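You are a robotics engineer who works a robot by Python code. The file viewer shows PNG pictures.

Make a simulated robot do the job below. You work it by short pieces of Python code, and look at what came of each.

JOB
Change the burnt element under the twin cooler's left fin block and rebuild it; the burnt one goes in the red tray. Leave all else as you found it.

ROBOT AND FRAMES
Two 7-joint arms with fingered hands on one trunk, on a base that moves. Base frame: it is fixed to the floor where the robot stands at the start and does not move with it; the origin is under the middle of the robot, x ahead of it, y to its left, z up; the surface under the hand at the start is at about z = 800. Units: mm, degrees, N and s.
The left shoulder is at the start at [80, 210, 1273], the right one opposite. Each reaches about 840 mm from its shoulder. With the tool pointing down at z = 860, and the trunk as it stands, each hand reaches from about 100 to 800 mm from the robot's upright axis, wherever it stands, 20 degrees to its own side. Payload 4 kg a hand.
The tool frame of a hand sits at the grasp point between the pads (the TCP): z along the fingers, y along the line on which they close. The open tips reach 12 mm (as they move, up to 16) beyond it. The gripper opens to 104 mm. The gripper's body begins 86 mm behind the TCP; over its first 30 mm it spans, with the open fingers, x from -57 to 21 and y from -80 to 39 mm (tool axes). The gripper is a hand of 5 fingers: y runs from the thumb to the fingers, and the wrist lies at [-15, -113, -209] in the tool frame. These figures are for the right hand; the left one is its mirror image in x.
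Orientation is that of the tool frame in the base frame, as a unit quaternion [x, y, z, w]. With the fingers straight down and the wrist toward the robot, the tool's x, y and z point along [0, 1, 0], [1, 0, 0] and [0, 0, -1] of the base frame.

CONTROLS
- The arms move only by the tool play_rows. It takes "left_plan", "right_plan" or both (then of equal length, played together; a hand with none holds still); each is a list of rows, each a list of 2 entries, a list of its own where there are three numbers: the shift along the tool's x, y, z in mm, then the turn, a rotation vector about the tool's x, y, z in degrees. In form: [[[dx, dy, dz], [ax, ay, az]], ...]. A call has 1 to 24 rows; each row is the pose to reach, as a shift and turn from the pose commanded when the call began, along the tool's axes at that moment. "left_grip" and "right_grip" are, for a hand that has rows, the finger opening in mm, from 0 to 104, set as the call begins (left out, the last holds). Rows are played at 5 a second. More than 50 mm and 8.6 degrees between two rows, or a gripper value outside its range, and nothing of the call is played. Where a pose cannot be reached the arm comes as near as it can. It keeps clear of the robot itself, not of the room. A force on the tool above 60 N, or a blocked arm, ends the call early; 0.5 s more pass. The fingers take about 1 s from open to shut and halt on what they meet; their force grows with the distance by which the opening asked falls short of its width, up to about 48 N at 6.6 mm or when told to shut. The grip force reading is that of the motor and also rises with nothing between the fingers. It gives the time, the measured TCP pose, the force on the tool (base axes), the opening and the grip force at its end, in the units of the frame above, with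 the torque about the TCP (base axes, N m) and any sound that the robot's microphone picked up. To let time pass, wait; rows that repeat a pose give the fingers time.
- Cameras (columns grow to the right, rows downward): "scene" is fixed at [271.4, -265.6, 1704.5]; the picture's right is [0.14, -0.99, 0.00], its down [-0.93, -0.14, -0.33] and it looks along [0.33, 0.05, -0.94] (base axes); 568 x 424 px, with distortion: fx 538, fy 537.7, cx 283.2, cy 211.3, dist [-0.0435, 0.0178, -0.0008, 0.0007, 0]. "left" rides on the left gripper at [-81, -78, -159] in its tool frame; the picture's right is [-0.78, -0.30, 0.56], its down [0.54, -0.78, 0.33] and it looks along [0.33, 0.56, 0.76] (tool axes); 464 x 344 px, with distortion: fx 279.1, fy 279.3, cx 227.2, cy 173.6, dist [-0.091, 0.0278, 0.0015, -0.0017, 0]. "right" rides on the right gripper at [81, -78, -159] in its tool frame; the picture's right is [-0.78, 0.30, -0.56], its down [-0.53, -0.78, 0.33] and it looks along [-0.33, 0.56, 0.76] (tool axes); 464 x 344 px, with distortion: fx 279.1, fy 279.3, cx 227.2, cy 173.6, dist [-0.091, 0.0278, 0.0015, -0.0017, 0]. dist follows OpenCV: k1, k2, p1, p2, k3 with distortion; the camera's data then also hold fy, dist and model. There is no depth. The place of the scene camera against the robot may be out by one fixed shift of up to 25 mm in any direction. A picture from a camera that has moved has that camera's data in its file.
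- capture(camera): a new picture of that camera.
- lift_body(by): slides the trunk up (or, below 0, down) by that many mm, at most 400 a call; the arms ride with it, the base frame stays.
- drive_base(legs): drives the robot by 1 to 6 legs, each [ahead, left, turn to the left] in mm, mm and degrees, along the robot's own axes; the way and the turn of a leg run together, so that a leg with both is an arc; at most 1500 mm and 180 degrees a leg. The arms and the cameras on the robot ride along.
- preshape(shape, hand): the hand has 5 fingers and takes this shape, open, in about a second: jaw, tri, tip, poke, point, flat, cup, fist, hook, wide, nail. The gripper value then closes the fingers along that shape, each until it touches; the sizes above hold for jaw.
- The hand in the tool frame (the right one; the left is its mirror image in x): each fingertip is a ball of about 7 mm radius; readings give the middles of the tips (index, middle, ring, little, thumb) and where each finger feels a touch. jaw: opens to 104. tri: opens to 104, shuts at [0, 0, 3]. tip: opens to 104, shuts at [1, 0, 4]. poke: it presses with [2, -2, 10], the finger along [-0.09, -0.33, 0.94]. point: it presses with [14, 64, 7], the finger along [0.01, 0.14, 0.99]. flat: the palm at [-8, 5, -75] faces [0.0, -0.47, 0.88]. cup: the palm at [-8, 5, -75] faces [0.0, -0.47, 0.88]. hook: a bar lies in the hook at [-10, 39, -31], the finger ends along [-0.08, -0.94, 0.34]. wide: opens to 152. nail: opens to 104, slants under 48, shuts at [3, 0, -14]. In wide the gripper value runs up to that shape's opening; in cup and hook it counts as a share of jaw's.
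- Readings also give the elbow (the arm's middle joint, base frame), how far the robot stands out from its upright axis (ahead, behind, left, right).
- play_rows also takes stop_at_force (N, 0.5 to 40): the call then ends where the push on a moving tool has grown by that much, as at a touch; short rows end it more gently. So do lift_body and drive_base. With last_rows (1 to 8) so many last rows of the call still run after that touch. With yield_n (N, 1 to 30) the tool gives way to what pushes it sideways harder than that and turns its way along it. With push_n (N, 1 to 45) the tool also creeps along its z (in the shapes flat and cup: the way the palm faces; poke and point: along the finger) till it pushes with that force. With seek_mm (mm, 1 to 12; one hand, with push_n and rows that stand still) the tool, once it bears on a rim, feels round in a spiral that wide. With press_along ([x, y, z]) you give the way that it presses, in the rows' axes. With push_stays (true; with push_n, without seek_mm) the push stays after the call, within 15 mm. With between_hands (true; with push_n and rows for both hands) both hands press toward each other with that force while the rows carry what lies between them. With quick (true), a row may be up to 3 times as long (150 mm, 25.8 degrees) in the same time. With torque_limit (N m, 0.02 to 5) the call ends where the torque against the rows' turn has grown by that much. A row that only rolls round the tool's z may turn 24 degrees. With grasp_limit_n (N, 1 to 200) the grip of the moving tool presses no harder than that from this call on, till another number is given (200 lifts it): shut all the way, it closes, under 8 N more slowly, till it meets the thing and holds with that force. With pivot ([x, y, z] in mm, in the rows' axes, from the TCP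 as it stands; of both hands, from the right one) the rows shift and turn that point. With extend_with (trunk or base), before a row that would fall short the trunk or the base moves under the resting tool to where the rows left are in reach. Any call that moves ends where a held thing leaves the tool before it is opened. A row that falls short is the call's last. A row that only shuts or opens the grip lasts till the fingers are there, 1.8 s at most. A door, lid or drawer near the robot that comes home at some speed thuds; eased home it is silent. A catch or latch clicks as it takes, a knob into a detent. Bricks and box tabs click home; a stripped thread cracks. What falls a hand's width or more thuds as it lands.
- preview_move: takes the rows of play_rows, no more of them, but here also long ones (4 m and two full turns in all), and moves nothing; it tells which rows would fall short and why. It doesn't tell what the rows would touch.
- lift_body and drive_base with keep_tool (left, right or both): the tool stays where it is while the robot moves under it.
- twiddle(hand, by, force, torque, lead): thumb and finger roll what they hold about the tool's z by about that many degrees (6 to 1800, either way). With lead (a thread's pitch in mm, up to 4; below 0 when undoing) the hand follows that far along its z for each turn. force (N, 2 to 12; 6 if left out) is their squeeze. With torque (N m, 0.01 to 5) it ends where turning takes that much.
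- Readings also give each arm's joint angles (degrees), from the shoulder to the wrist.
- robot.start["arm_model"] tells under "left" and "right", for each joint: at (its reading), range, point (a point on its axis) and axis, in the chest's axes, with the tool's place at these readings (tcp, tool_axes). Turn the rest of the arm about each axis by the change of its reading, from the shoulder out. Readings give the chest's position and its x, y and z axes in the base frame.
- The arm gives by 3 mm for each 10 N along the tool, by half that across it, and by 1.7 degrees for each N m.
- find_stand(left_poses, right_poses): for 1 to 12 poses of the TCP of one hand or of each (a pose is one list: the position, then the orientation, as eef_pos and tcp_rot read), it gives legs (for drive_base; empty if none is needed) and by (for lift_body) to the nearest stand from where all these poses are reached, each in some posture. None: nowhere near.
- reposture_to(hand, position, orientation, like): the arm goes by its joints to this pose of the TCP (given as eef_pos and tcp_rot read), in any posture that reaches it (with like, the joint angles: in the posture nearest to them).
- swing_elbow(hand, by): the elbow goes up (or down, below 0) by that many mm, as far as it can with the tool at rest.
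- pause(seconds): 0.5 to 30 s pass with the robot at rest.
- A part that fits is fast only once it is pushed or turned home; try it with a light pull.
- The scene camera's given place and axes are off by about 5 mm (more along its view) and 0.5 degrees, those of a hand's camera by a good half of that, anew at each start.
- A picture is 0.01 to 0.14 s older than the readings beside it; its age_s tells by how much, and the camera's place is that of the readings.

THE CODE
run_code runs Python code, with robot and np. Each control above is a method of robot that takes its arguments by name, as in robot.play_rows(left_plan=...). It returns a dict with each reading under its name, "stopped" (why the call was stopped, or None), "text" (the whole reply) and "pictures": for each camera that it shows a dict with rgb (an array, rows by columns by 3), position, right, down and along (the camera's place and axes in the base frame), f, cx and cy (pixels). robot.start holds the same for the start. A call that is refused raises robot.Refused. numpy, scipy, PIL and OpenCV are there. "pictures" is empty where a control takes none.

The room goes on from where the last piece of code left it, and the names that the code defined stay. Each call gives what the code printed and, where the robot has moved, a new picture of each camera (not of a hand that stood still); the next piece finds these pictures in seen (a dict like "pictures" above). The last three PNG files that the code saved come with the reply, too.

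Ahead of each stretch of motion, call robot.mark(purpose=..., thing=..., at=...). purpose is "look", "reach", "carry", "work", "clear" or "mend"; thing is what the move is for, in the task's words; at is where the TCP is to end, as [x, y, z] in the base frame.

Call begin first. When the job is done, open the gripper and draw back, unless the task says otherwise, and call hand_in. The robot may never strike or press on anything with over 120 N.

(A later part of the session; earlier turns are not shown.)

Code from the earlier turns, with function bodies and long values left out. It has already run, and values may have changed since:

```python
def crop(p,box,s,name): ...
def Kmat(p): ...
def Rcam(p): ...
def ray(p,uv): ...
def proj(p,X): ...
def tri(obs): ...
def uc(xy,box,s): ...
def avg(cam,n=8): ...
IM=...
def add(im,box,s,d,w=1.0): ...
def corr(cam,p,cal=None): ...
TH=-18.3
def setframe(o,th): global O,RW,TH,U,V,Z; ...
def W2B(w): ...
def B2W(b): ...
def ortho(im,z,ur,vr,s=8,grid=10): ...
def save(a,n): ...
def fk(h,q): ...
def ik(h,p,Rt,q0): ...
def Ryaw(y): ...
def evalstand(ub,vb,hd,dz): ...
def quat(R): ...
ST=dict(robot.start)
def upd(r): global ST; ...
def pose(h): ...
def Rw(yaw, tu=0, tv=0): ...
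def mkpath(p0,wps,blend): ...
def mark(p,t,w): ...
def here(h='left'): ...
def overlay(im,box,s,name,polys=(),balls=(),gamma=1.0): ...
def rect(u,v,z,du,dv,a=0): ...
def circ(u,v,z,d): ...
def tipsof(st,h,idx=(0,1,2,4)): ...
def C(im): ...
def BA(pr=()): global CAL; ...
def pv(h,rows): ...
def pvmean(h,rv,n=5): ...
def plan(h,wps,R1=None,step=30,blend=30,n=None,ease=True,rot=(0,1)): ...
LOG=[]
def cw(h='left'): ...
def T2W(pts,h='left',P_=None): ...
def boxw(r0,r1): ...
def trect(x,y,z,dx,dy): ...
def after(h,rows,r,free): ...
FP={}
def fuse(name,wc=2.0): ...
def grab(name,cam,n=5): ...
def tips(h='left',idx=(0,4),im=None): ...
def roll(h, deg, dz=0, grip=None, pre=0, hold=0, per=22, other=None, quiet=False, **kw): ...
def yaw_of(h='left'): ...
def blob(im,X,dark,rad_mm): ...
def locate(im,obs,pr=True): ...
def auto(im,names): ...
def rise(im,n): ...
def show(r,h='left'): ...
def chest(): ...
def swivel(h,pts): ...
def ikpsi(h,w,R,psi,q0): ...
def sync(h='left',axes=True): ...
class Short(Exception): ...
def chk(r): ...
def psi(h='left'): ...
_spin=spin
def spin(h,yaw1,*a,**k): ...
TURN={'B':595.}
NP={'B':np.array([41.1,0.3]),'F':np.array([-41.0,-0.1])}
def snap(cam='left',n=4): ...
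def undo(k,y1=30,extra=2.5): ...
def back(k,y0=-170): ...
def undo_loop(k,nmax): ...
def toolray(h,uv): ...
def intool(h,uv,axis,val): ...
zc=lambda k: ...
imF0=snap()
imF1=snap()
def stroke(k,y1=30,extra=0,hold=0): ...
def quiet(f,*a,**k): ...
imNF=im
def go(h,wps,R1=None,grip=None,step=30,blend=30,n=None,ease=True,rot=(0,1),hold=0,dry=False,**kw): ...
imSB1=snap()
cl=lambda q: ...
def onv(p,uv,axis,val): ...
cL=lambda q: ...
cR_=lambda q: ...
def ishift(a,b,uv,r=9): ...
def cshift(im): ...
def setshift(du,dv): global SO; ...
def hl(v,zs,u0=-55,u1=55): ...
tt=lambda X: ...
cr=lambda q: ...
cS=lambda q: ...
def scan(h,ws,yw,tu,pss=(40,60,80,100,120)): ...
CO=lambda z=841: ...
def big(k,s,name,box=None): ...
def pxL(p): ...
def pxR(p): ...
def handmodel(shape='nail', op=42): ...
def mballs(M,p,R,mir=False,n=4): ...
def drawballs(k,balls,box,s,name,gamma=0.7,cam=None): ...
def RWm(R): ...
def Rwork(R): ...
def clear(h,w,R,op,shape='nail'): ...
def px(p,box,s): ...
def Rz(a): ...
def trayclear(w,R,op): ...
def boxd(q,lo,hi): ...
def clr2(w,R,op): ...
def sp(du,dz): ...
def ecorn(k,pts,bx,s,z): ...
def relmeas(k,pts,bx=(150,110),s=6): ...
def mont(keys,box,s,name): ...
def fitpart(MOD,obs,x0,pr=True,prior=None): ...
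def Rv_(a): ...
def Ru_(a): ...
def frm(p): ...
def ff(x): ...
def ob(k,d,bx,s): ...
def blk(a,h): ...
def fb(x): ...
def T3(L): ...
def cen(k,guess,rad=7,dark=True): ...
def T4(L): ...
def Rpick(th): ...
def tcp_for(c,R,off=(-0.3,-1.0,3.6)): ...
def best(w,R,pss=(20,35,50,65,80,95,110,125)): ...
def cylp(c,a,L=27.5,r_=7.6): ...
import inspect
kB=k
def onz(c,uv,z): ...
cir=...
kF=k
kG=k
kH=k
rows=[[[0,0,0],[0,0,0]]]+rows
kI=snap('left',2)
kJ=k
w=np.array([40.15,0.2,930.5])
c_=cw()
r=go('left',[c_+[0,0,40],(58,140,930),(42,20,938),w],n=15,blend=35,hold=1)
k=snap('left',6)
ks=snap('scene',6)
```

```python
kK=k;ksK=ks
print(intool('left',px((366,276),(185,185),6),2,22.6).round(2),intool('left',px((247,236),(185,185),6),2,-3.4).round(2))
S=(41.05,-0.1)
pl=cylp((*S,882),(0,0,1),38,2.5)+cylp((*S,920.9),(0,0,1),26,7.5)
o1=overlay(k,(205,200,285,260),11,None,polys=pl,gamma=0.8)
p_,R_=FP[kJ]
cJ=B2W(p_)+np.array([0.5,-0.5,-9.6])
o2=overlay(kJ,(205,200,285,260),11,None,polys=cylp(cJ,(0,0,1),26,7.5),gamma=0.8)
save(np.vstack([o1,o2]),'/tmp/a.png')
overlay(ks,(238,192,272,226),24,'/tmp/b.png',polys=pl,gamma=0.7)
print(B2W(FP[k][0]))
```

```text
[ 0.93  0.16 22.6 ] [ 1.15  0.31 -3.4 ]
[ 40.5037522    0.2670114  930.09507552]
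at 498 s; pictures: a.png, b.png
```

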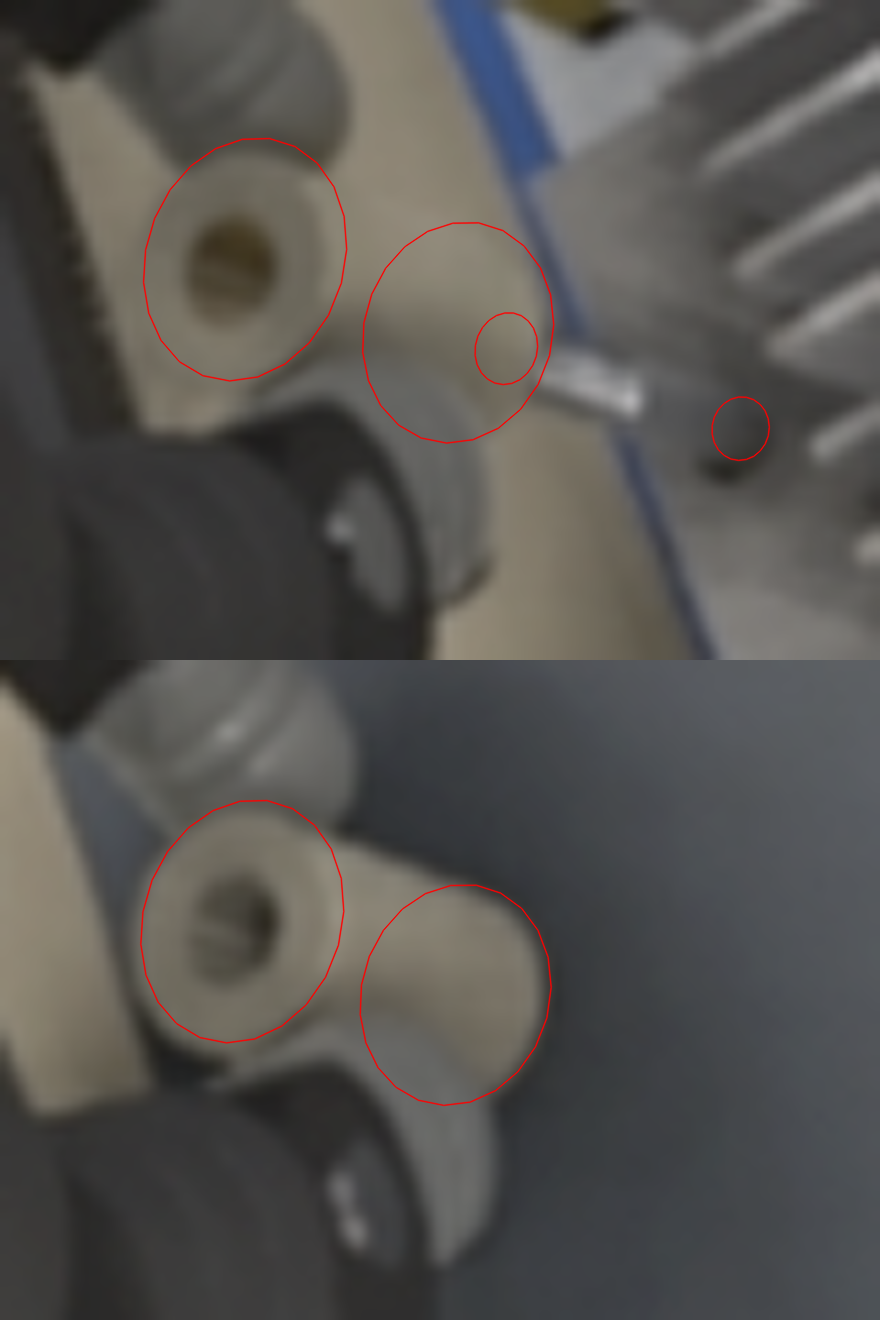

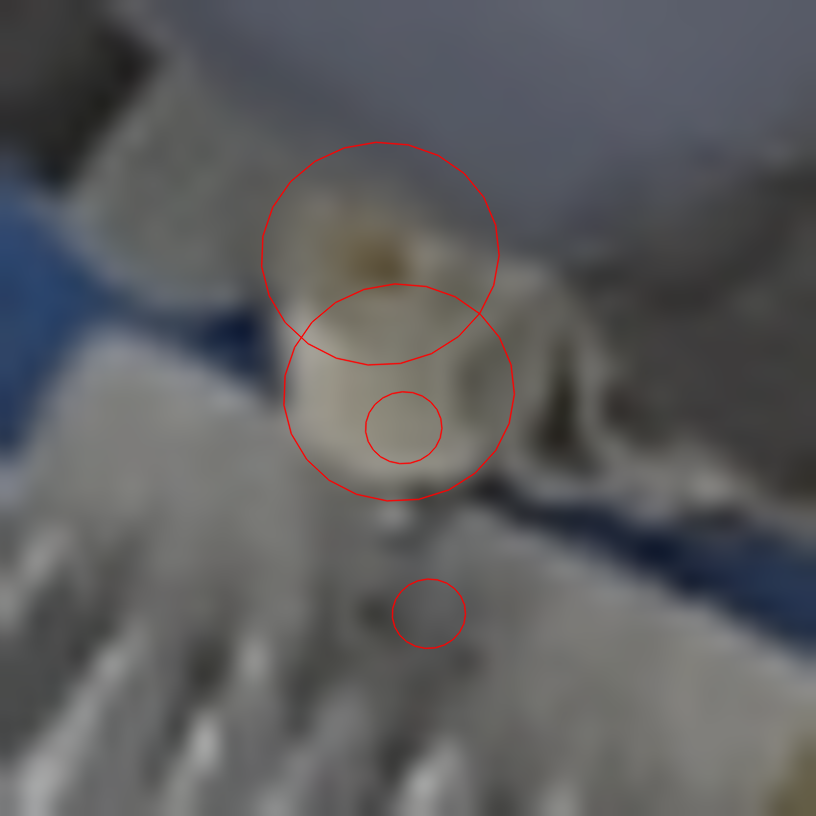

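```python
w0=cw();w1=w0+np.array([-0.7,-0.3,-3.5]);w2=w1+np.array([0,0,-7.5])
mark('carry','back sleeve',(39.5,-0.1,890))
r=go('left',[w1,w2],n=7,blend=1,ease=False,stop_at_force=2.0)
k=snap('left',4)
mont([kK,k],(195,195,295,275),7,'/tmp/a.png')
print(auto(k,['scrFL','scrBL','scrFR','scrBR','nutFR','nutBR','orange']))
```

```text
left W [ 41.   -0.3 918.8] yaw -90.0 tilt [-0.1  0.1] F [ 0.9  0.1 -0.5]  T [0.01 0.   0.01] gap 13.8 gf 1.3 t 499.6
   | left_touch: [[0.4, 7.7, 3.4], -, -, -, [2.4, -6.4, 2.9]]
   meas-cmd [ 1.54 -0.21 -0.7 ] [0.09 0.13 0.01] cmd [ 39.5  -0.1 919.5]
4 features
L_162 located TCP [ 39.41   0.29 919.81] shift [-0.5   0.48  0.42] res [-0.   0.2 -0.1  0.1  0.1 -0.3  0.1  0. ]
[ 39.40726735   0.29029168 919.81359349]
at 500 s; pictures: scene, left, a.png
```

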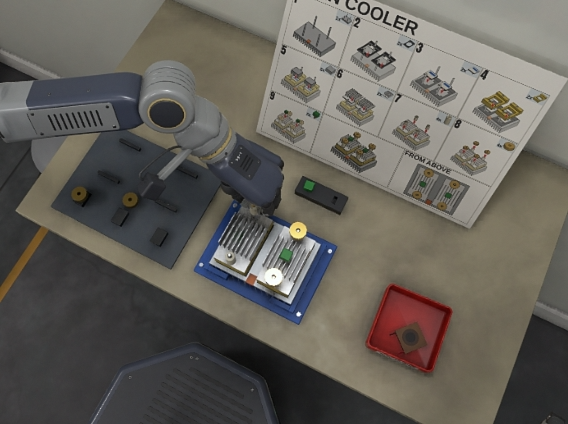

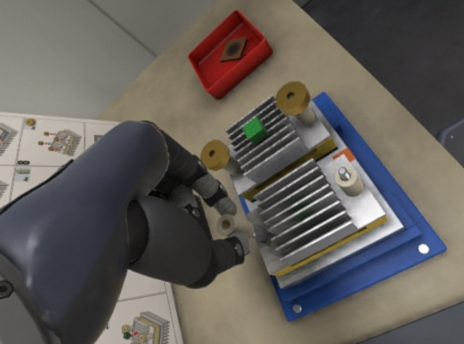

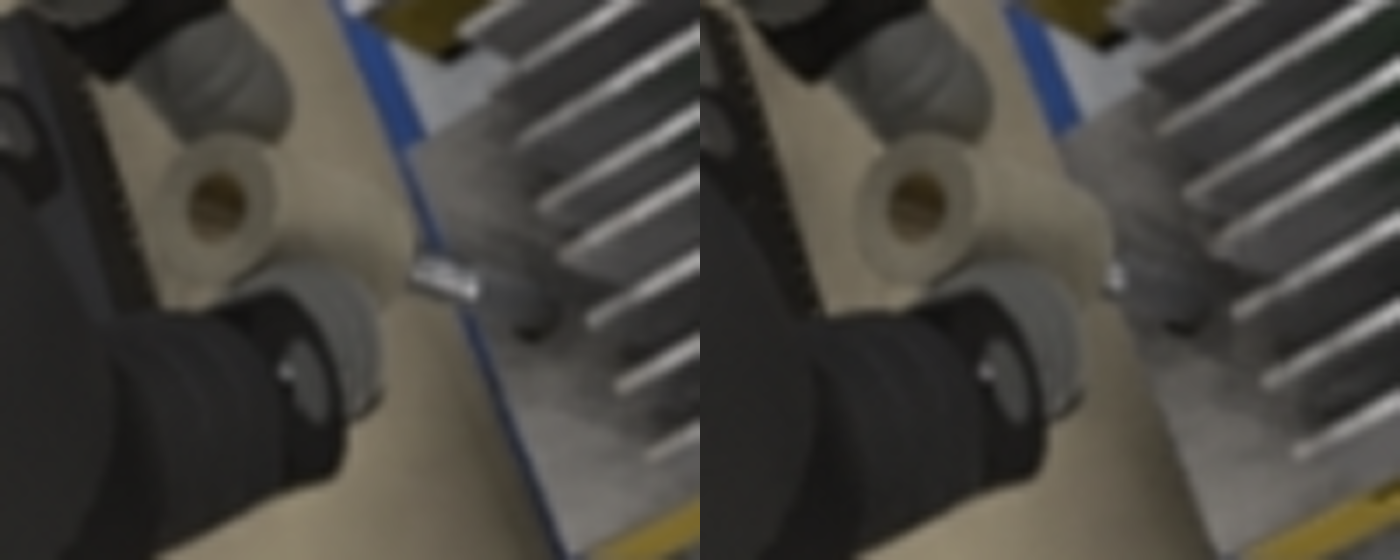

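```python
w=np.array([39.8,-0.3,887.6])
r=go('left',[w],n=7,ease=False,stop_at_force=2.5)
kL=snap('left',3)
if r['stopped'] is None:
    mark('clear','back sleeve',w)
    r=go('left',[w],n=1,grip=24,hold=1)
k=snap('left',4)
mont([kL,k],(185,185,295,285),6,'/tmp/a.png')
```

```text
left W [ 39.2  -1.6 887.4] yaw -90.0 tilt [-0.1  0.1] F [-0.3 -0.1  0.8]  T [-0.02 -0.02 -0.01] gap 13.9 gf 1.1 t 501.4
   | left_touch: [[-0.5, 6.7, 4.2], -, -, -, [1.8, -7.5, 2.6]]
   meas-cmd [-0.61 -1.25 -0.2 ] [0.09 0.13 0.01] cmd [ 39.8  -0.3 887.6]
left W [ 40.7   0.2 887.2] yaw -90.0 tilt [-0.1  0.1] F [ 0.4 -0.2  0.5] Fm [ 0.  -0.3  0.2] T [-0.01  0.01  0.01] gap 23.9 gf 0.1 t 502.6
   meas-cmd [ 0.9   0.52 -0.4 ] [0.09 0.13 0.01] cmd [ 39.8  -0.3 887.6]
at 503 s; pictures: scene, left, a.png
```

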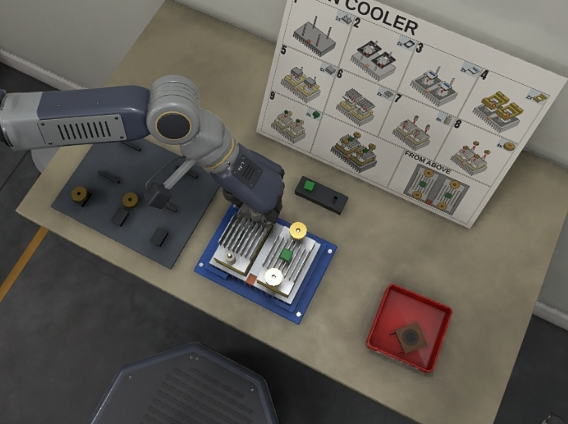

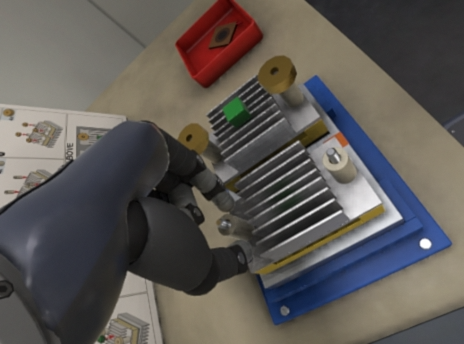

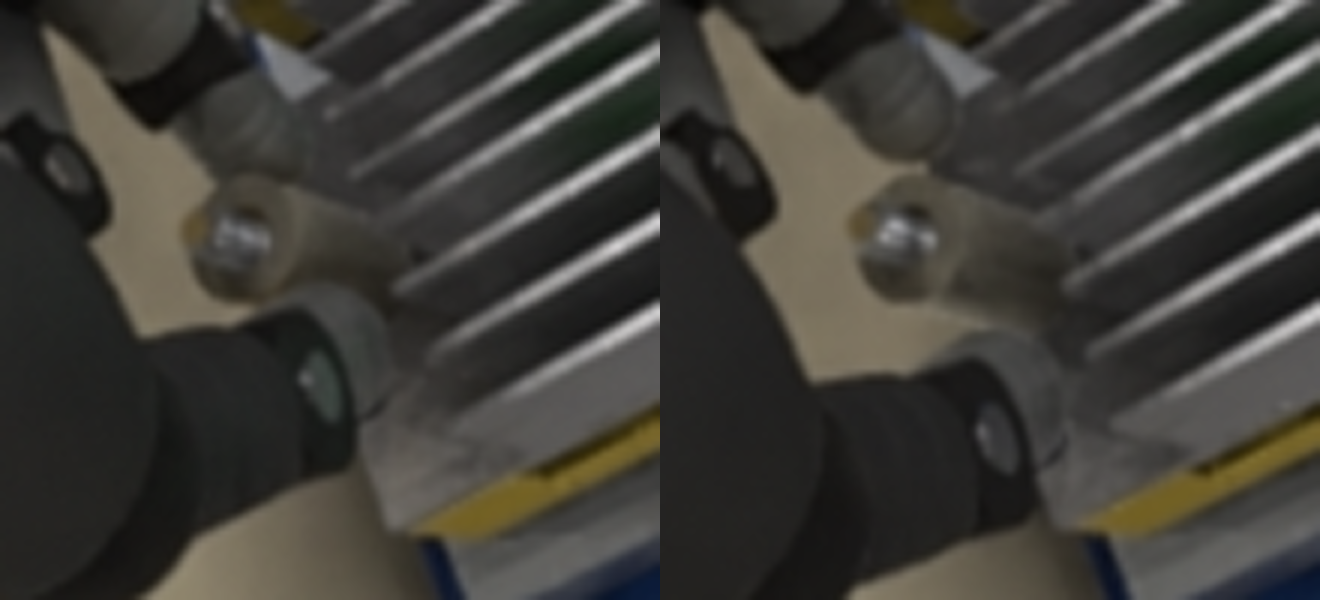

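```python
ks=snap('scene',6)
big(ks,6,'/tmp/a.png',(370,60,560,230))
big(ks,10,'/tmp/b.png',(55,165,185,255))
mont([kF,kG,kB],(180,110,460,344),2,'/tmp/c.png')
print(T4([(kF,(363,169),5),(kG,(359,155),5),(kB,(217,322),5),(ks,proj(C(ks),W2B(np.array([-17.9,220.4,817])))[0],1.8)]))
print([B2W(onz(C(ks),cen(ks,proj(C(ks),W2B(np.array([-51.4,301.4,828])))[0],1.8),z)).round(1) for z in (826,828,830)])
print([B2W(onz(C(ks),cen(ks,proj(C(ks),W2B(np.array([-17.9,220.4,817])))[0],1.8),z)).round(1) for z in (815,817,819)])
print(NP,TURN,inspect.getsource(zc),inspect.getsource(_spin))
gv=lambda l,kk: l[l.find(kk):].split('\n')[0].split(':')[1]
for l in LOG:
    if 'left_touch' in l and 16<float(gv(l,'left_finger_gap'))<30 and float(gv(l,'time_s'))<220: print(gv(l,'time_s'),gv(l,'left_touch'),gv(l,'left_finger_gap'),B2W(np.array(eval(gv(l,'left_eef_pos')))).round(1),gv(l,'left_ft_torque'))
```

```text
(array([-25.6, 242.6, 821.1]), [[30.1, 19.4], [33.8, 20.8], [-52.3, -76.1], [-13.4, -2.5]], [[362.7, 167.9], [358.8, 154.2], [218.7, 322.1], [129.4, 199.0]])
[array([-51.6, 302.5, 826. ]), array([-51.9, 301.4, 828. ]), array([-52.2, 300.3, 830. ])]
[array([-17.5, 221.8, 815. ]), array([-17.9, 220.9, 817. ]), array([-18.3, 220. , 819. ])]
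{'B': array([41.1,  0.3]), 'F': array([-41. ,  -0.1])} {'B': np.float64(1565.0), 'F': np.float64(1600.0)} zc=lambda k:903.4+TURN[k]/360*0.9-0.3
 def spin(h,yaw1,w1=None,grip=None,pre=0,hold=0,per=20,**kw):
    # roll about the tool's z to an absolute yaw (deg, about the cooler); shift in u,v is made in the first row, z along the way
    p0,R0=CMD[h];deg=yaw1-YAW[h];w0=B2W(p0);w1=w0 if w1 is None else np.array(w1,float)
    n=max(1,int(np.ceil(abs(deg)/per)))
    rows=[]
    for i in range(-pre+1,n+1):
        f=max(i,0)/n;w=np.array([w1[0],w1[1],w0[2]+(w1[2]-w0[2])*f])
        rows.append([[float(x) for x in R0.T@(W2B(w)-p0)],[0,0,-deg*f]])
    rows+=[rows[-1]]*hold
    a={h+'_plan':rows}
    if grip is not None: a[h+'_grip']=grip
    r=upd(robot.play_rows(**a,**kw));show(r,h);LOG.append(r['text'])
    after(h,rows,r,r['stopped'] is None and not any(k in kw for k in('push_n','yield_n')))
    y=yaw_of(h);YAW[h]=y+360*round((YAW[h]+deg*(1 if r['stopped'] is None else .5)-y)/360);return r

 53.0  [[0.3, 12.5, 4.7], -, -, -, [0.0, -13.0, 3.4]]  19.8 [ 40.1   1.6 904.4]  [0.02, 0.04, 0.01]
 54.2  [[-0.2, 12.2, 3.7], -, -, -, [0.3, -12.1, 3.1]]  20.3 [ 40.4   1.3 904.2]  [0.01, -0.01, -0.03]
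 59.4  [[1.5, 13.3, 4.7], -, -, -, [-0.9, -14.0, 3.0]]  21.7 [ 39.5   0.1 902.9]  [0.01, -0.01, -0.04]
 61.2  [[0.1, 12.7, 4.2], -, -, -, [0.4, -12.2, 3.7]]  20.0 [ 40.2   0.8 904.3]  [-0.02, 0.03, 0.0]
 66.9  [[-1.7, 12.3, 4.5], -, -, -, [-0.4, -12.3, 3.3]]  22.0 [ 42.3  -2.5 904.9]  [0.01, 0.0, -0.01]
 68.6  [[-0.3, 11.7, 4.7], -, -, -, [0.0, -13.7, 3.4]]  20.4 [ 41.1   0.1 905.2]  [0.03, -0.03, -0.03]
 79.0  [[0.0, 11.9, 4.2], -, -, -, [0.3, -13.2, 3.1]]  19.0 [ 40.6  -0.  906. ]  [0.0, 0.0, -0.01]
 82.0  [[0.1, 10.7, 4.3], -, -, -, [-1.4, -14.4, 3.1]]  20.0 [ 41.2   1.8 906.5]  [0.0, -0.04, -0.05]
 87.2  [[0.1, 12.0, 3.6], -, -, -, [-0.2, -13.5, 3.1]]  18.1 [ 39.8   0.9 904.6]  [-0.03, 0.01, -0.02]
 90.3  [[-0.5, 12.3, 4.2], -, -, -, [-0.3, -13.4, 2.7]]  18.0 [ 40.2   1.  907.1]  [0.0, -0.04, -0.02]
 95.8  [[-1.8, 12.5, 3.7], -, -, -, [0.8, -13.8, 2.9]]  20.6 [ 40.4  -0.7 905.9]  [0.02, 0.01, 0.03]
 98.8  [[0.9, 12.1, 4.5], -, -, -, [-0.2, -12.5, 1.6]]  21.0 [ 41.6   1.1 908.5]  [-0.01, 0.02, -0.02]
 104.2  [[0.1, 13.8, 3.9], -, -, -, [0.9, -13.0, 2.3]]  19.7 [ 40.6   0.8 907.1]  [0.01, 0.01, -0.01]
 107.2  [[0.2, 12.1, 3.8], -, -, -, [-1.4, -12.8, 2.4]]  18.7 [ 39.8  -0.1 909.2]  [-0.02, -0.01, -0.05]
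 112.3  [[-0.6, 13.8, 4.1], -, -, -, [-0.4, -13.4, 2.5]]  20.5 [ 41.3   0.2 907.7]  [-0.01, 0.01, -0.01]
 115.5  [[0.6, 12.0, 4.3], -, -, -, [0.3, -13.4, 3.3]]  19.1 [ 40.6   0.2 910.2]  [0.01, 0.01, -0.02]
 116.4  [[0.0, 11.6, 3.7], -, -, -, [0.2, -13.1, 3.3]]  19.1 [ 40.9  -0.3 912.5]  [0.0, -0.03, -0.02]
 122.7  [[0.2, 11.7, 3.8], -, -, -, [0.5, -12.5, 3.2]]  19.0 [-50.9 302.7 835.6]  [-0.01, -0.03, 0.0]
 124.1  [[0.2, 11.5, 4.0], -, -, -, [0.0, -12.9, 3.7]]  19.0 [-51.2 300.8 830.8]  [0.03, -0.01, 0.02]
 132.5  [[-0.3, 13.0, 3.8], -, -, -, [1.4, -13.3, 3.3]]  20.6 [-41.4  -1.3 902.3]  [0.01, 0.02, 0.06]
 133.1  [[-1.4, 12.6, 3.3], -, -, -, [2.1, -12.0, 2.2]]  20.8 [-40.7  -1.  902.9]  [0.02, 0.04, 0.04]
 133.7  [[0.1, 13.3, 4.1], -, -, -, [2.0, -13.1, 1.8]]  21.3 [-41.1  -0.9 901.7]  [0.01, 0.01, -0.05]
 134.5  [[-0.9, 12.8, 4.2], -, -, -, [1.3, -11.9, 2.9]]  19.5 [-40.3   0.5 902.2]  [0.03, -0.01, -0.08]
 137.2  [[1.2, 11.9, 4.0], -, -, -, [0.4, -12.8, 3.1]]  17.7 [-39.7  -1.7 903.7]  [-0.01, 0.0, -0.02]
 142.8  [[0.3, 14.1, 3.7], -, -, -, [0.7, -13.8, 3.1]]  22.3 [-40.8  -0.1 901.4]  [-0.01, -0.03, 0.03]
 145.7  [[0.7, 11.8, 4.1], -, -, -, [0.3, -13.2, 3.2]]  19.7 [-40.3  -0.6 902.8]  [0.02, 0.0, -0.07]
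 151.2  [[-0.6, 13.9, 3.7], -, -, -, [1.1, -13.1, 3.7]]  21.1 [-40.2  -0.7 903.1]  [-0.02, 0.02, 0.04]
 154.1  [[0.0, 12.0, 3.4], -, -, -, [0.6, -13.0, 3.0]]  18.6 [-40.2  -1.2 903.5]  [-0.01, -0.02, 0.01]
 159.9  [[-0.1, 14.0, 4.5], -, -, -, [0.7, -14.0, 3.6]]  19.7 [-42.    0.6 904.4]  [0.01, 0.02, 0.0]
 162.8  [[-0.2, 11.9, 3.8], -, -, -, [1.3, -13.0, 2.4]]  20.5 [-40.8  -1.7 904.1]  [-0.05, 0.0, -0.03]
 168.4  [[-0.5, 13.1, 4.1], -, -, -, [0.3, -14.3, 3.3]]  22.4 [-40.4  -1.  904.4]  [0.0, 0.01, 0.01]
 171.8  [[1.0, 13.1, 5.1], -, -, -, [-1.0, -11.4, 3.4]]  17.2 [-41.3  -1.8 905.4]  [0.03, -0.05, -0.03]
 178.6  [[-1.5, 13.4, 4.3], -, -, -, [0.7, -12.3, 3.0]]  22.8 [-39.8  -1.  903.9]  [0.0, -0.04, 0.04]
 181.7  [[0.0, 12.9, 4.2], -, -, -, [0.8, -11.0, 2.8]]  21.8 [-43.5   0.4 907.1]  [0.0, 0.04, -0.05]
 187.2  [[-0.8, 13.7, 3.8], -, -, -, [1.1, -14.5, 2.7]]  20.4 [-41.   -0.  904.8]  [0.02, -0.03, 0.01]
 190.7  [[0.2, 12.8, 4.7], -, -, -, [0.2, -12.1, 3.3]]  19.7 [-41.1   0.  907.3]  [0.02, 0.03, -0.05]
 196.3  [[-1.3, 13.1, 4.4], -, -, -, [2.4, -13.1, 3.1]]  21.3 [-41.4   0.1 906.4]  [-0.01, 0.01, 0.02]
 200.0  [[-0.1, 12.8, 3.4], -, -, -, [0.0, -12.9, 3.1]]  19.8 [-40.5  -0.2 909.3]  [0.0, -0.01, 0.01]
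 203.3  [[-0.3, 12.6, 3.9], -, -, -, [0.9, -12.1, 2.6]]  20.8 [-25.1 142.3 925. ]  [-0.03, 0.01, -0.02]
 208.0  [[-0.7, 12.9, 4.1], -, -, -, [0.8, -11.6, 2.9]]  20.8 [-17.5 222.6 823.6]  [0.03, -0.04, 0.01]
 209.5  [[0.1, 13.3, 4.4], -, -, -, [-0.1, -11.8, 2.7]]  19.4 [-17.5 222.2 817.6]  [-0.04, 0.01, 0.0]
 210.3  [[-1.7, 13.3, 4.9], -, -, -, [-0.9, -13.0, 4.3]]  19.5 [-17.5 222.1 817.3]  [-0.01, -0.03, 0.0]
at 503 s; pictures: a.png, b.png, c.png
```

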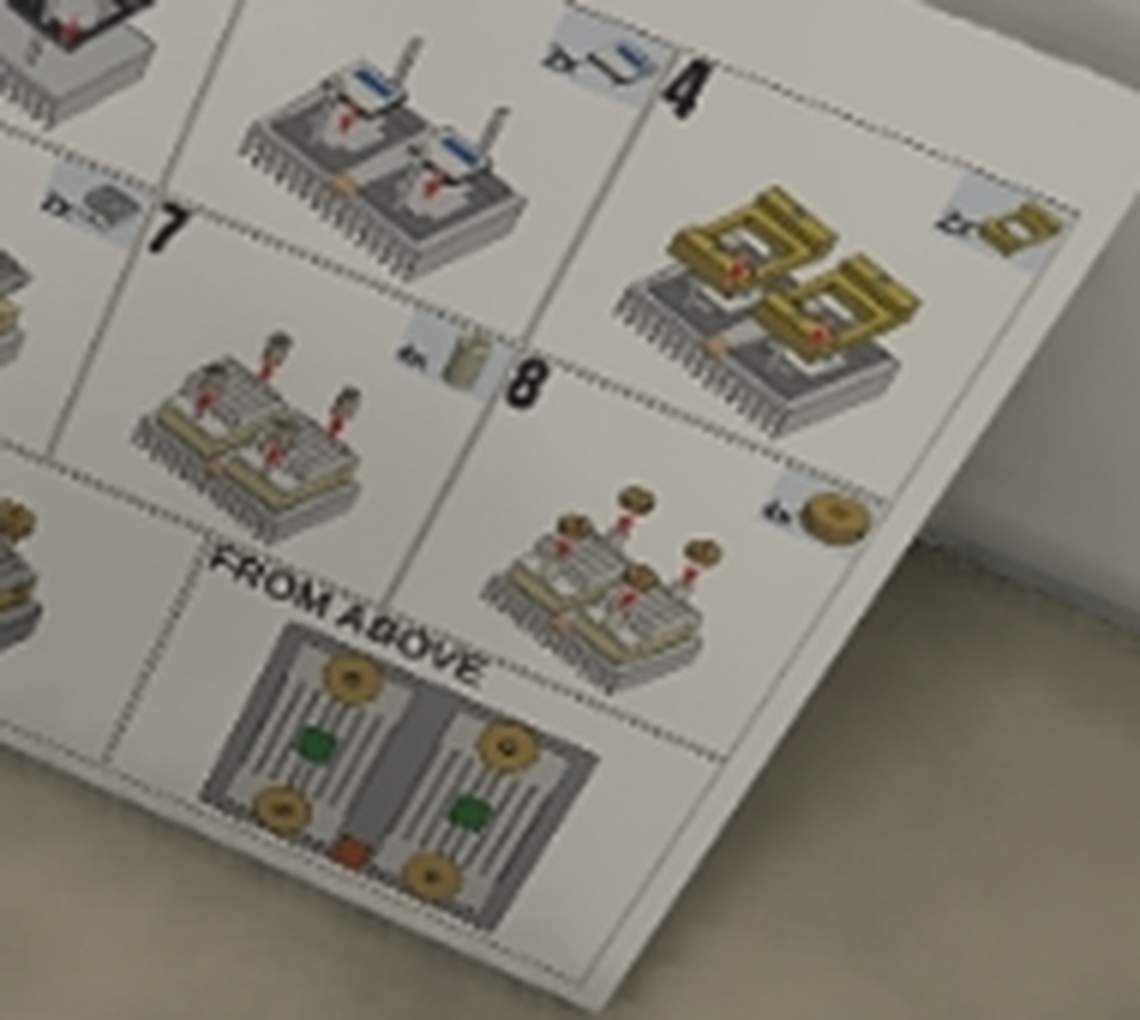

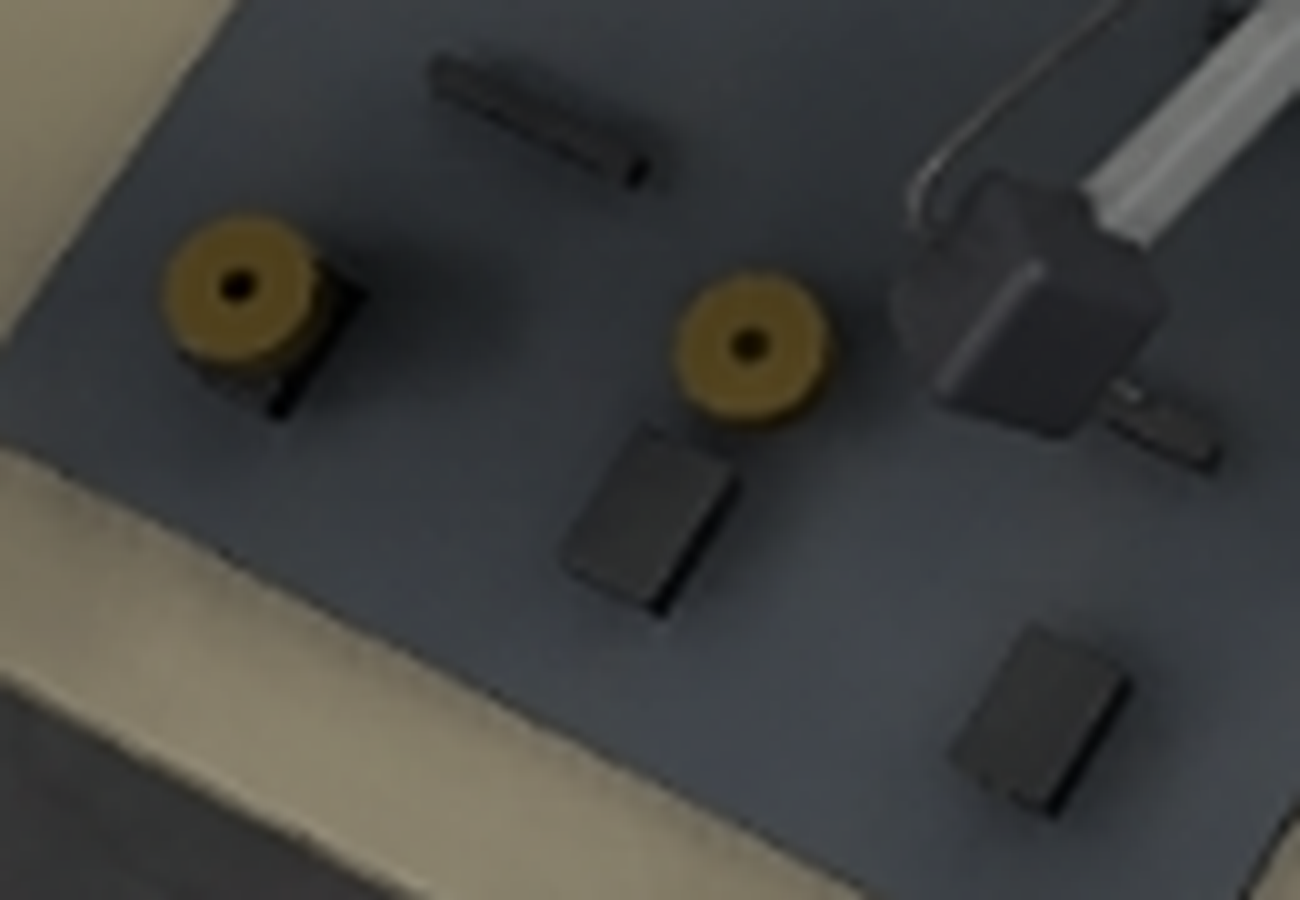

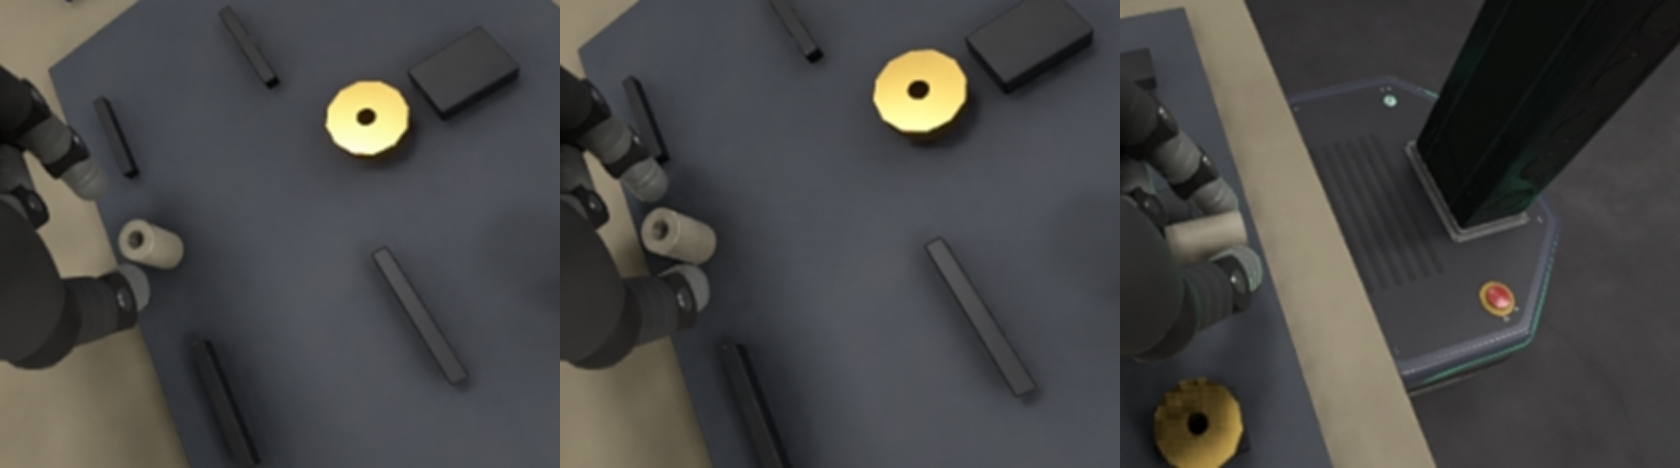

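```python
print(T4([(kF,(363,168),5),(kG,(359,154),5),(ks,(129.4,199),2.2)]))
print(T4([(kB,(218.7,322),5),(ks,proj(C(ks),W2B(np.array([-51.4,301.4,828])))[0],2.2)]))
print([kk for kk in IM if kk[0]=='L'][:45])
for kk in [kk for kk in IM if kk[0]=='L'][8:26]:
    print(kk,B2W(FP[kk][0]).round(1), round((np.degrees(np.arctan2(FP[kk][1][1,1],FP[kk][1][0,1]))-TH+180)%360-180,1))
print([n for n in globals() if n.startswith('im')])
```

```text
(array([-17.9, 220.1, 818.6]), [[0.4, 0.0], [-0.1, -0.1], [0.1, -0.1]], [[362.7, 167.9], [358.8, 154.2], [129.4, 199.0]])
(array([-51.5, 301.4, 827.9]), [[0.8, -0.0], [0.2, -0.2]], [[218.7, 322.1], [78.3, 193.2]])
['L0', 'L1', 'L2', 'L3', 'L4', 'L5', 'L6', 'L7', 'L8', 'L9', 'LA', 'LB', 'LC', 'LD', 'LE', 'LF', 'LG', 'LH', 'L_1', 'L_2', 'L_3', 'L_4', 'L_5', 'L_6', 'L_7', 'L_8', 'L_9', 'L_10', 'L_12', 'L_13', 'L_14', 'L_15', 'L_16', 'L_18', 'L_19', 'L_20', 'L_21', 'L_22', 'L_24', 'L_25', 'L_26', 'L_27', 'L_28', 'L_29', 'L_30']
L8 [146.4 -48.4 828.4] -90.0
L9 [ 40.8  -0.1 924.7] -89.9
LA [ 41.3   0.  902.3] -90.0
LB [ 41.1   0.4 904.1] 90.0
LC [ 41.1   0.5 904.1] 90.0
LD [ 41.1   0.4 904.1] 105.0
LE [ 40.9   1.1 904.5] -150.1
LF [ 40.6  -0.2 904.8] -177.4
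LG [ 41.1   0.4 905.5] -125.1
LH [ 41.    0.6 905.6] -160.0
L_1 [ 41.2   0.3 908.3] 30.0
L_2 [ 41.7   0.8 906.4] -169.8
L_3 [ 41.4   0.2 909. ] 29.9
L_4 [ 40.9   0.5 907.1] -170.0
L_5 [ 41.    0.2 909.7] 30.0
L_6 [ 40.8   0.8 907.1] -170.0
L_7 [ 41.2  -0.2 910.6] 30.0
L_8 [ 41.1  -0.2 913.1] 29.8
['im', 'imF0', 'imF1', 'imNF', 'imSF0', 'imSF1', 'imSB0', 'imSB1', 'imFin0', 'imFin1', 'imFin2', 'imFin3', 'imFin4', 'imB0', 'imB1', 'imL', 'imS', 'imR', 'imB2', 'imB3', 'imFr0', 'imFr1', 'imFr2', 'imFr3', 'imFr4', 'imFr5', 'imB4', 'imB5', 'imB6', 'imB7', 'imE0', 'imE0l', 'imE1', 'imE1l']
at 503 s; pictures: none, as the robot has not moved
```

```python
ks_=['LA','L_5','L_7','L_8','L_9','L_10']
for kk in ks_+[imF0,imF1,imNF]+['L_%d'%i for i in(12,13,14,15,16,18,19,20,21,22)]: print(kk,B2W(FP[kk][0]).round(1), round((np.degrees(np.arctan2(FP[kk][1][1,1],FP[kk][1][0,1]))-TH+180)%360-180,1))
mont(['LA','L_7','L_8'],(180,180,300,290),4,'/tmp/a.png')
mont(['L_9','L_19',imNF],(180,180,300,290),4,'/tmp/b.png')
for l in LOG:
    t=float(gv(l,'time_s'))
    if 104<t<118 or 186<t<204: print(l[:900].replace('\n',' | ')[:520],'\n')
```

```text
LA [ 41.3   0.  902.3] -90.0
L_5 [ 41.    0.2 909.7] 30.0
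L_7 [ 41.2  -0.2 910.6] 30.0
L_8 [ 41.1  -0.2 913.1] 29.8
L_9 [-51.5 302.  835.9] -90.0
L_10 [-41.2  -0.2 921. ] -169.9
L_12 [-41.1  -1.  902.9] -169.9
L_13 [-40.7   0.1 902.8] -154.9
L_14 [-40.6  -0.5 909.5] 30.0
L_12 [-41.1  -1.  902.9] -169.9
L_13 [-40.7   0.1 902.8] -154.9
L_14 [-40.6  -0.5 909.5] 30.0
L_15 [-17.3 222.1 817.4] -89.8
L_16 [-41.7  -0.4 917.8] -89.8
L_18 [-41.2  -0.6 888.4] -89.9
L_19 [-40.5  -0.2 888.6] -89.9
L_20 [-40.2  -0.3 939.7] -89.9
L_21 [-78.5 258.2 828.3] -90.0
L_22 [ 41.7   0.3 918.3] -89.9
time_s: 104.2 | left_eef_pos: [560.0, -174.4, 907.1] | left_tcp_rot: [-0.654, 0.757, 0.001, 0.0] | left_wrist_force: [-1.2, -0.8, 0.5] | left_mean force: [-0.5, -0.28, 0.04] | left_ft_torque: [0.01, 0.01, -0.01] | left_finger_gap: 19.7 | left_grasp_force: 3.0 | left_shape: tip | left_fingertips: [[0.2, 18.1, 4.6], [8.2, -2.8, -53.6], [25.3, -7.5, -61.0], [36.0, -8.4, -67.6], [0.2, -19.4, 3.2]] | left_touch: [[0.1, 13.8, 3.9], -, -, -, [0.9, -13.0, 2.3]] | left_joint angles: [0.7, 83.0, -96.2, 47.1, 119.9, -101.2, - 

time_s: 107.2 | left_eef_pos: [559.0, -175.0, 909.2] | left_tcp_rot: [0.635, 0.773, -0.003, 0.0] | left_wrist_force: [1.4, -2.6, -2.4] | left_mean force: [0.25, -0.68, -1.97] | left_ft_torque: [-0.02, -0.01, -0.05] | left_finger_gap: 18.7 | left_grasp_force: 6.1 | left_shape: tip | left_fingertips: [[0.1, 18.1, 4.2], [8.4, -3.0, -57.6], [25.1, -4.7, -65.3], [37.0, -4.9, -69.3], [-0.7, -17.5, 2.6]] | left_touch: [[0.2, 12.1, 3.8], -, -, -, [-1.4, -12.8, 2.4]] | left_joint angles: [3.0, 88.2, -104.9, 95.2, 55.9, -96. 

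time_s: 111.2 | left_eef_pos: [560.3, -174.1, 907.0] | left_tcp_rot: [-0.652, 0.758, 0.002, -0.001] | left_wrist_force: [0.6, 0.0, -0.7] | left_ft_torque: [0.0, 0.03, 0.0] | left_finger_gap: 32.8 | left_grasp_force: 0.1 | left_shape: tip | left_fingertips: [[0.1, 24.1, 4.2], [8.6, -4.0, -46.8], [25.1, -7.4, -56.8], [37.1, -7.4, -61.6], [0.5, -26.6, 3.4]] | left_joint angles: [0.3, 82.5, -95.3, 46.6, 119.1, -101.8, -122.8] | left_elbow: [561.9, 71.0, 1163.0] | right_eef_pos: [410.2, -460.6, 960.7] | right_tcp_rot: [ 

time_s: 112.3 | left_eef_pos: [560.5, -175.2, 907.7] | left_tcp_rot: [-0.653, 0.757, 0.003, -0.001] | left_wrist_force: [-1.0, -0.6, 0.3] | left_mean force: [-0.71, -0.05, -0.02] | left_ft_torque: [-0.01, 0.01, -0.01] | left_finger_gap: 20.5 | left_grasp_force: 6.4 | left_shape: tip | left_fingertips: [[0.8, 17.7, 3.6], [8.1, -3.9, -50.8], [25.2, -7.7, -59.1], [36.3, -8.0, -65.6], [-0.1, -18.9, 2.9]] | left_touch: [[-0.6, 13.8, 4.1], -, -, -, [-0.4, -13.4, 2.5]] | left_joint angles: [0.3, 82.5, -95.3, 46.6, 119.1,  

time_s: 115.5 | left_eef_pos: [559.8, -175.0, 910.2] | left_tcp_rot: [0.634, 0.773, 0.0, -0.001] | left_wrist_force: [-0.3, 0.1, 0.0] | left_mean force: [0.16, 1.2, -0.65] | left_ft_torque: [0.01, 0.01, -0.02] | left_finger_gap: 19.1 | left_grasp_force: 5.5 | left_shape: tip | left_fingertips: [[0.1, 17.5, 4.2], [7.8, -2.2, -59.1], [24.6, -5.4, -65.3], [36.8, -6.3, -70.5], [-0.1, -18.9, 2.9]] | left_touch: [[0.6, 12.0, 4.3], -, -, -, [0.3, -13.4, 3.3]] | left_joint angles: [2.7, 88.9, -104.9, 95.0, 56.7, -96.1, 124 

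time_s: 116.4 | left_eef_pos: [559.9, -175.6, 912.5] | left_tcp_rot: [0.635, 0.772, 0.0, -0.001] | left_wrist_force: [-0.2, 0.2, -0.1] | left_mean force: [0.4, 0.87, -0.41] | left_ft_torque: [0.0, -0.03, -0.02] | left_finger_gap: 19.1 | left_grasp_force: 5.6 | left_shape: tip | left_fingertips: [[0.1, 17.5, 4.2], [7.8, -2.2, -59.1], [24.6, -5.4, -65.3], [36.8, -6.3, -70.5], [-0.1, -18.9, 2.9]] | left_touch: [[0.0, 11.6, 3.7], -, -, -, [0.2, -13.1, 3.3]] | left_joint angles: [2.8, 89.2, -104.5, 95.1, 57.0, -96.4, 12 

time_s: 187.2 | left_eef_pos: [482.4, -149.1, 904.8] | left_tcp_rot: [-0.651, 0.759, 0.0, -0.001] | left_wrist_force: [1.4, -0.7, 1.6] | left_mean force: [0.7, -0.27, 0.31] | left_ft_torque: [0.02, -0.03, 0.01] | left_finger_gap: 20.4 | left_grasp_force: 5.9 | left_shape: tip | left_fingertips: [[0.1, 18.1, 3.3], [8.8, -3.5, -50.6], [24.0, -7.5, -59.3], [35.8, -7.7, -65.4], [0.4, -18.9, 2.9]] | left_touch: [[-0.8, 13.7, 3.8], -, -, -, [1.1, -14.5, 2.7]] | left_joint angles: [9.3, 84.5, -97.9, 72.8, 122.4, -92.2, -1 

time_s: 190.7 | left_eef_pos: [482.3, -149.0, 907.3] | left_tcp_rot: [0.635, 0.773, 0.0, 0.0] | left_wrist_force: [2.0, 0.5, -1.8] | left_mean force: [0.46, -0.18, -1.68] | left_ft_torque: [0.02, 0.03, -0.05] | left_finger_gap: 19.7 | left_grasp_force: 6.5 | left_shape: tip | left_fingertips: [[-1.2, 17.0, 4.5], [9.1, -2.9, -59.1], [24.8, -4.7, -64.6], [37.1, -6.2, -70.6], [1.1, -17.6, 3.1]] | left_touch: [[0.2, 12.8, 4.7], -, -, -, [0.2, -12.1, 3.3]] | left_joint angles: [-0.8, 86.9, -103.4, 107.8, 58.5, -106.4, 1 

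time_s: 195.0 | left_eef_pos: [481.8, -149.1, 906.9] | left_tcp_rot: [-0.652, 0.759, 0.0, -0.004] | left_wrist_force: [0.2, -0.5, -0.2] | left_ft_torque: [-0.01, 0.01, 0.0] | left_finger_gap: 32.9 | left_grasp_force: 0.1 | left_shape: tip | left_fingertips: [[-0.9, 24.8, 4.4], [8.9, -3.2, -48.0], [25.2, -7.2, -56.3], [36.0, -7.7, -61.6], [-0.7, -24.6, 3.2]] | left_joint angles: [9.6, 83.1, -96.0, 72.7, 120.7, -93.3, -108.1] | left_elbow: [570.4, 121.8, 1153.6] | right_eef_pos: [409.6, -463.2, 959.9] | right_tcp_rot 

time_s: 196.3 | left_eef_pos: [482.1, -148.9, 906.4] | left_tcp_rot: [-0.654, 0.757, 0.0, -0.002] | left_wrist_force: [0.7, -0.4, 0.2] | left_mean force: [0.09, -0.2, 0.16] | left_ft_torque: [-0.01, 0.01, 0.02] | left_finger_gap: 21.3 | left_grasp_force: 6.1 | left_shape: tip | left_fingertips: [[0.1, 17.3, 3.8], [7.9, -3.2, -52.7], [25.3, -7.2, -61.1], [37.4, -6.4, -66.3], [0.0, -19.0, 3.3]] | left_touch: [[-1.3, 13.1, 4.4], -, -, -, [2.4, -13.1, 3.1]] | left_joint angles: [9.6, 83.1, -96.1, 72.7, 120.6, -93.1, -1 

time_s: 200.0 | left_eef_pos: [482.8, -149.4, 909.3] | left_tcp_rot: [0.634, 0.773, 0.001, -0.001] | left_wrist_force: [-1.5, -0.7, -0.7] | left_mean force: [-0.39, 0.21, -0.43] | left_ft_torque: [0.0, -0.01, 0.01] | left_finger_gap: 19.8 | left_grasp_force: 5.7 | left_shape: tip | left_fingertips: [[-0.6, 17.0, 4.1], [8.1, -1.8, -58.9], [25.7, -5.5, -66.0], [37.4, -6.2, -69.8], [0.5, -18.1, 2.5]] | left_touch: [[-0.1, 12.8, 3.4], -, -, -, [0.0, -12.9, 3.1]] | left_joint angles: [-0.1, 83.8, -101.4, 107.4, 55.7, -1 

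time_s: 203.3 | left_eef_pos: [543.0, -19.3, 925.0] | left_tcp_rot: [0.953, 0.304, 0.0, 0.001] | left_wrist_force: [0.2, 0.4, -1.3] | left_ft_torque: [-0.03, 0.01, -0.02] | left_finger_gap: 20.8 | left_grasp_force: 6.1 | left_shape: tip | left_fingertips: [[-0.6, 17.0, 4.1], [8.1, -1.8, -58.9], [25.7, -5.5, -66.0], [37.4, -6.2, -69.8], [1.6, -18.2, 3.7]] | left_touch: [[-0.3, 12.6, 3.9], -, -, -, [0.9, -12.1, 2.6]] | left_joint angles: [61.4, 100.2, -112.0, 127.2, 55.8, -36.3, 47.7] | left_elbow: [472.6, 362.0, 125
at 503 s; pictures: a.png, b.png
```

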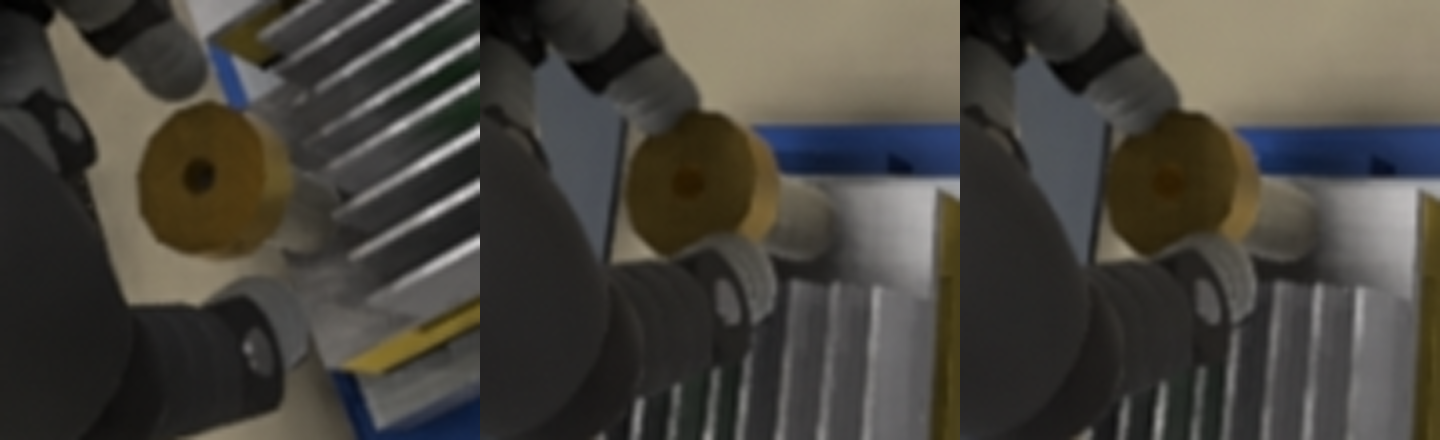

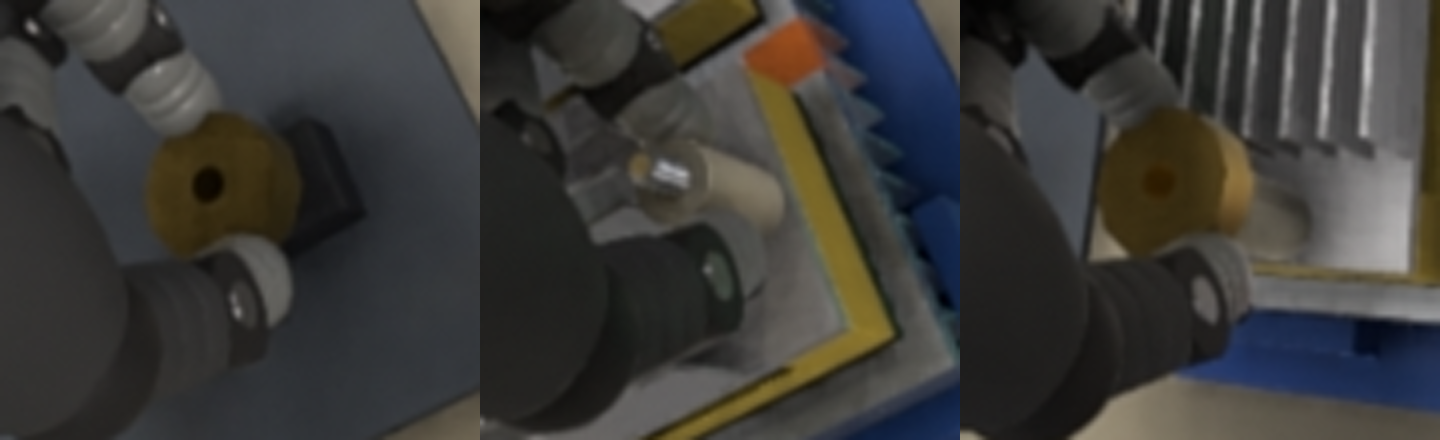

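```python
NB=np.array([-51.5,301.4]);mark('reach','back nut',(*NB,828.3))
c_=cw()
r=go('left',[c_+[0,1,42],(0,170,925),(-50,295,885),(*NB,852)],n=16,blend=35,hold=1)
k=snap('left',5); ks=snap('scene',3);psi('left')
overlay(k,(185,180,305,290),7,'/tmp/a.png',polys=[cir(NB,13,828),cir(NB,2.7,828)],balls=tips('left',(0,4),k))
```

```text
left W [-50.2 301.8 851. ] yaw -90.0 tilt [-0.1  0.1] F [-0.2 -0.4 -0.4]  T [0.03 0.02 0.01] gap 23.9 gf 0.1 t 506.6
   meas-cmd [ 1.29  0.39 -1.  ] [0.09 0.13 0.01] cmd [-51.5 301.4 852. ]
   psi 79 [83.9, 68.7, -97.8, 93.1, 105.3, -78.2, -84.6] elbow [-328.  490. 1084.] chest z 1192.3
at 507 s; pictures: scene, left, a.png
```

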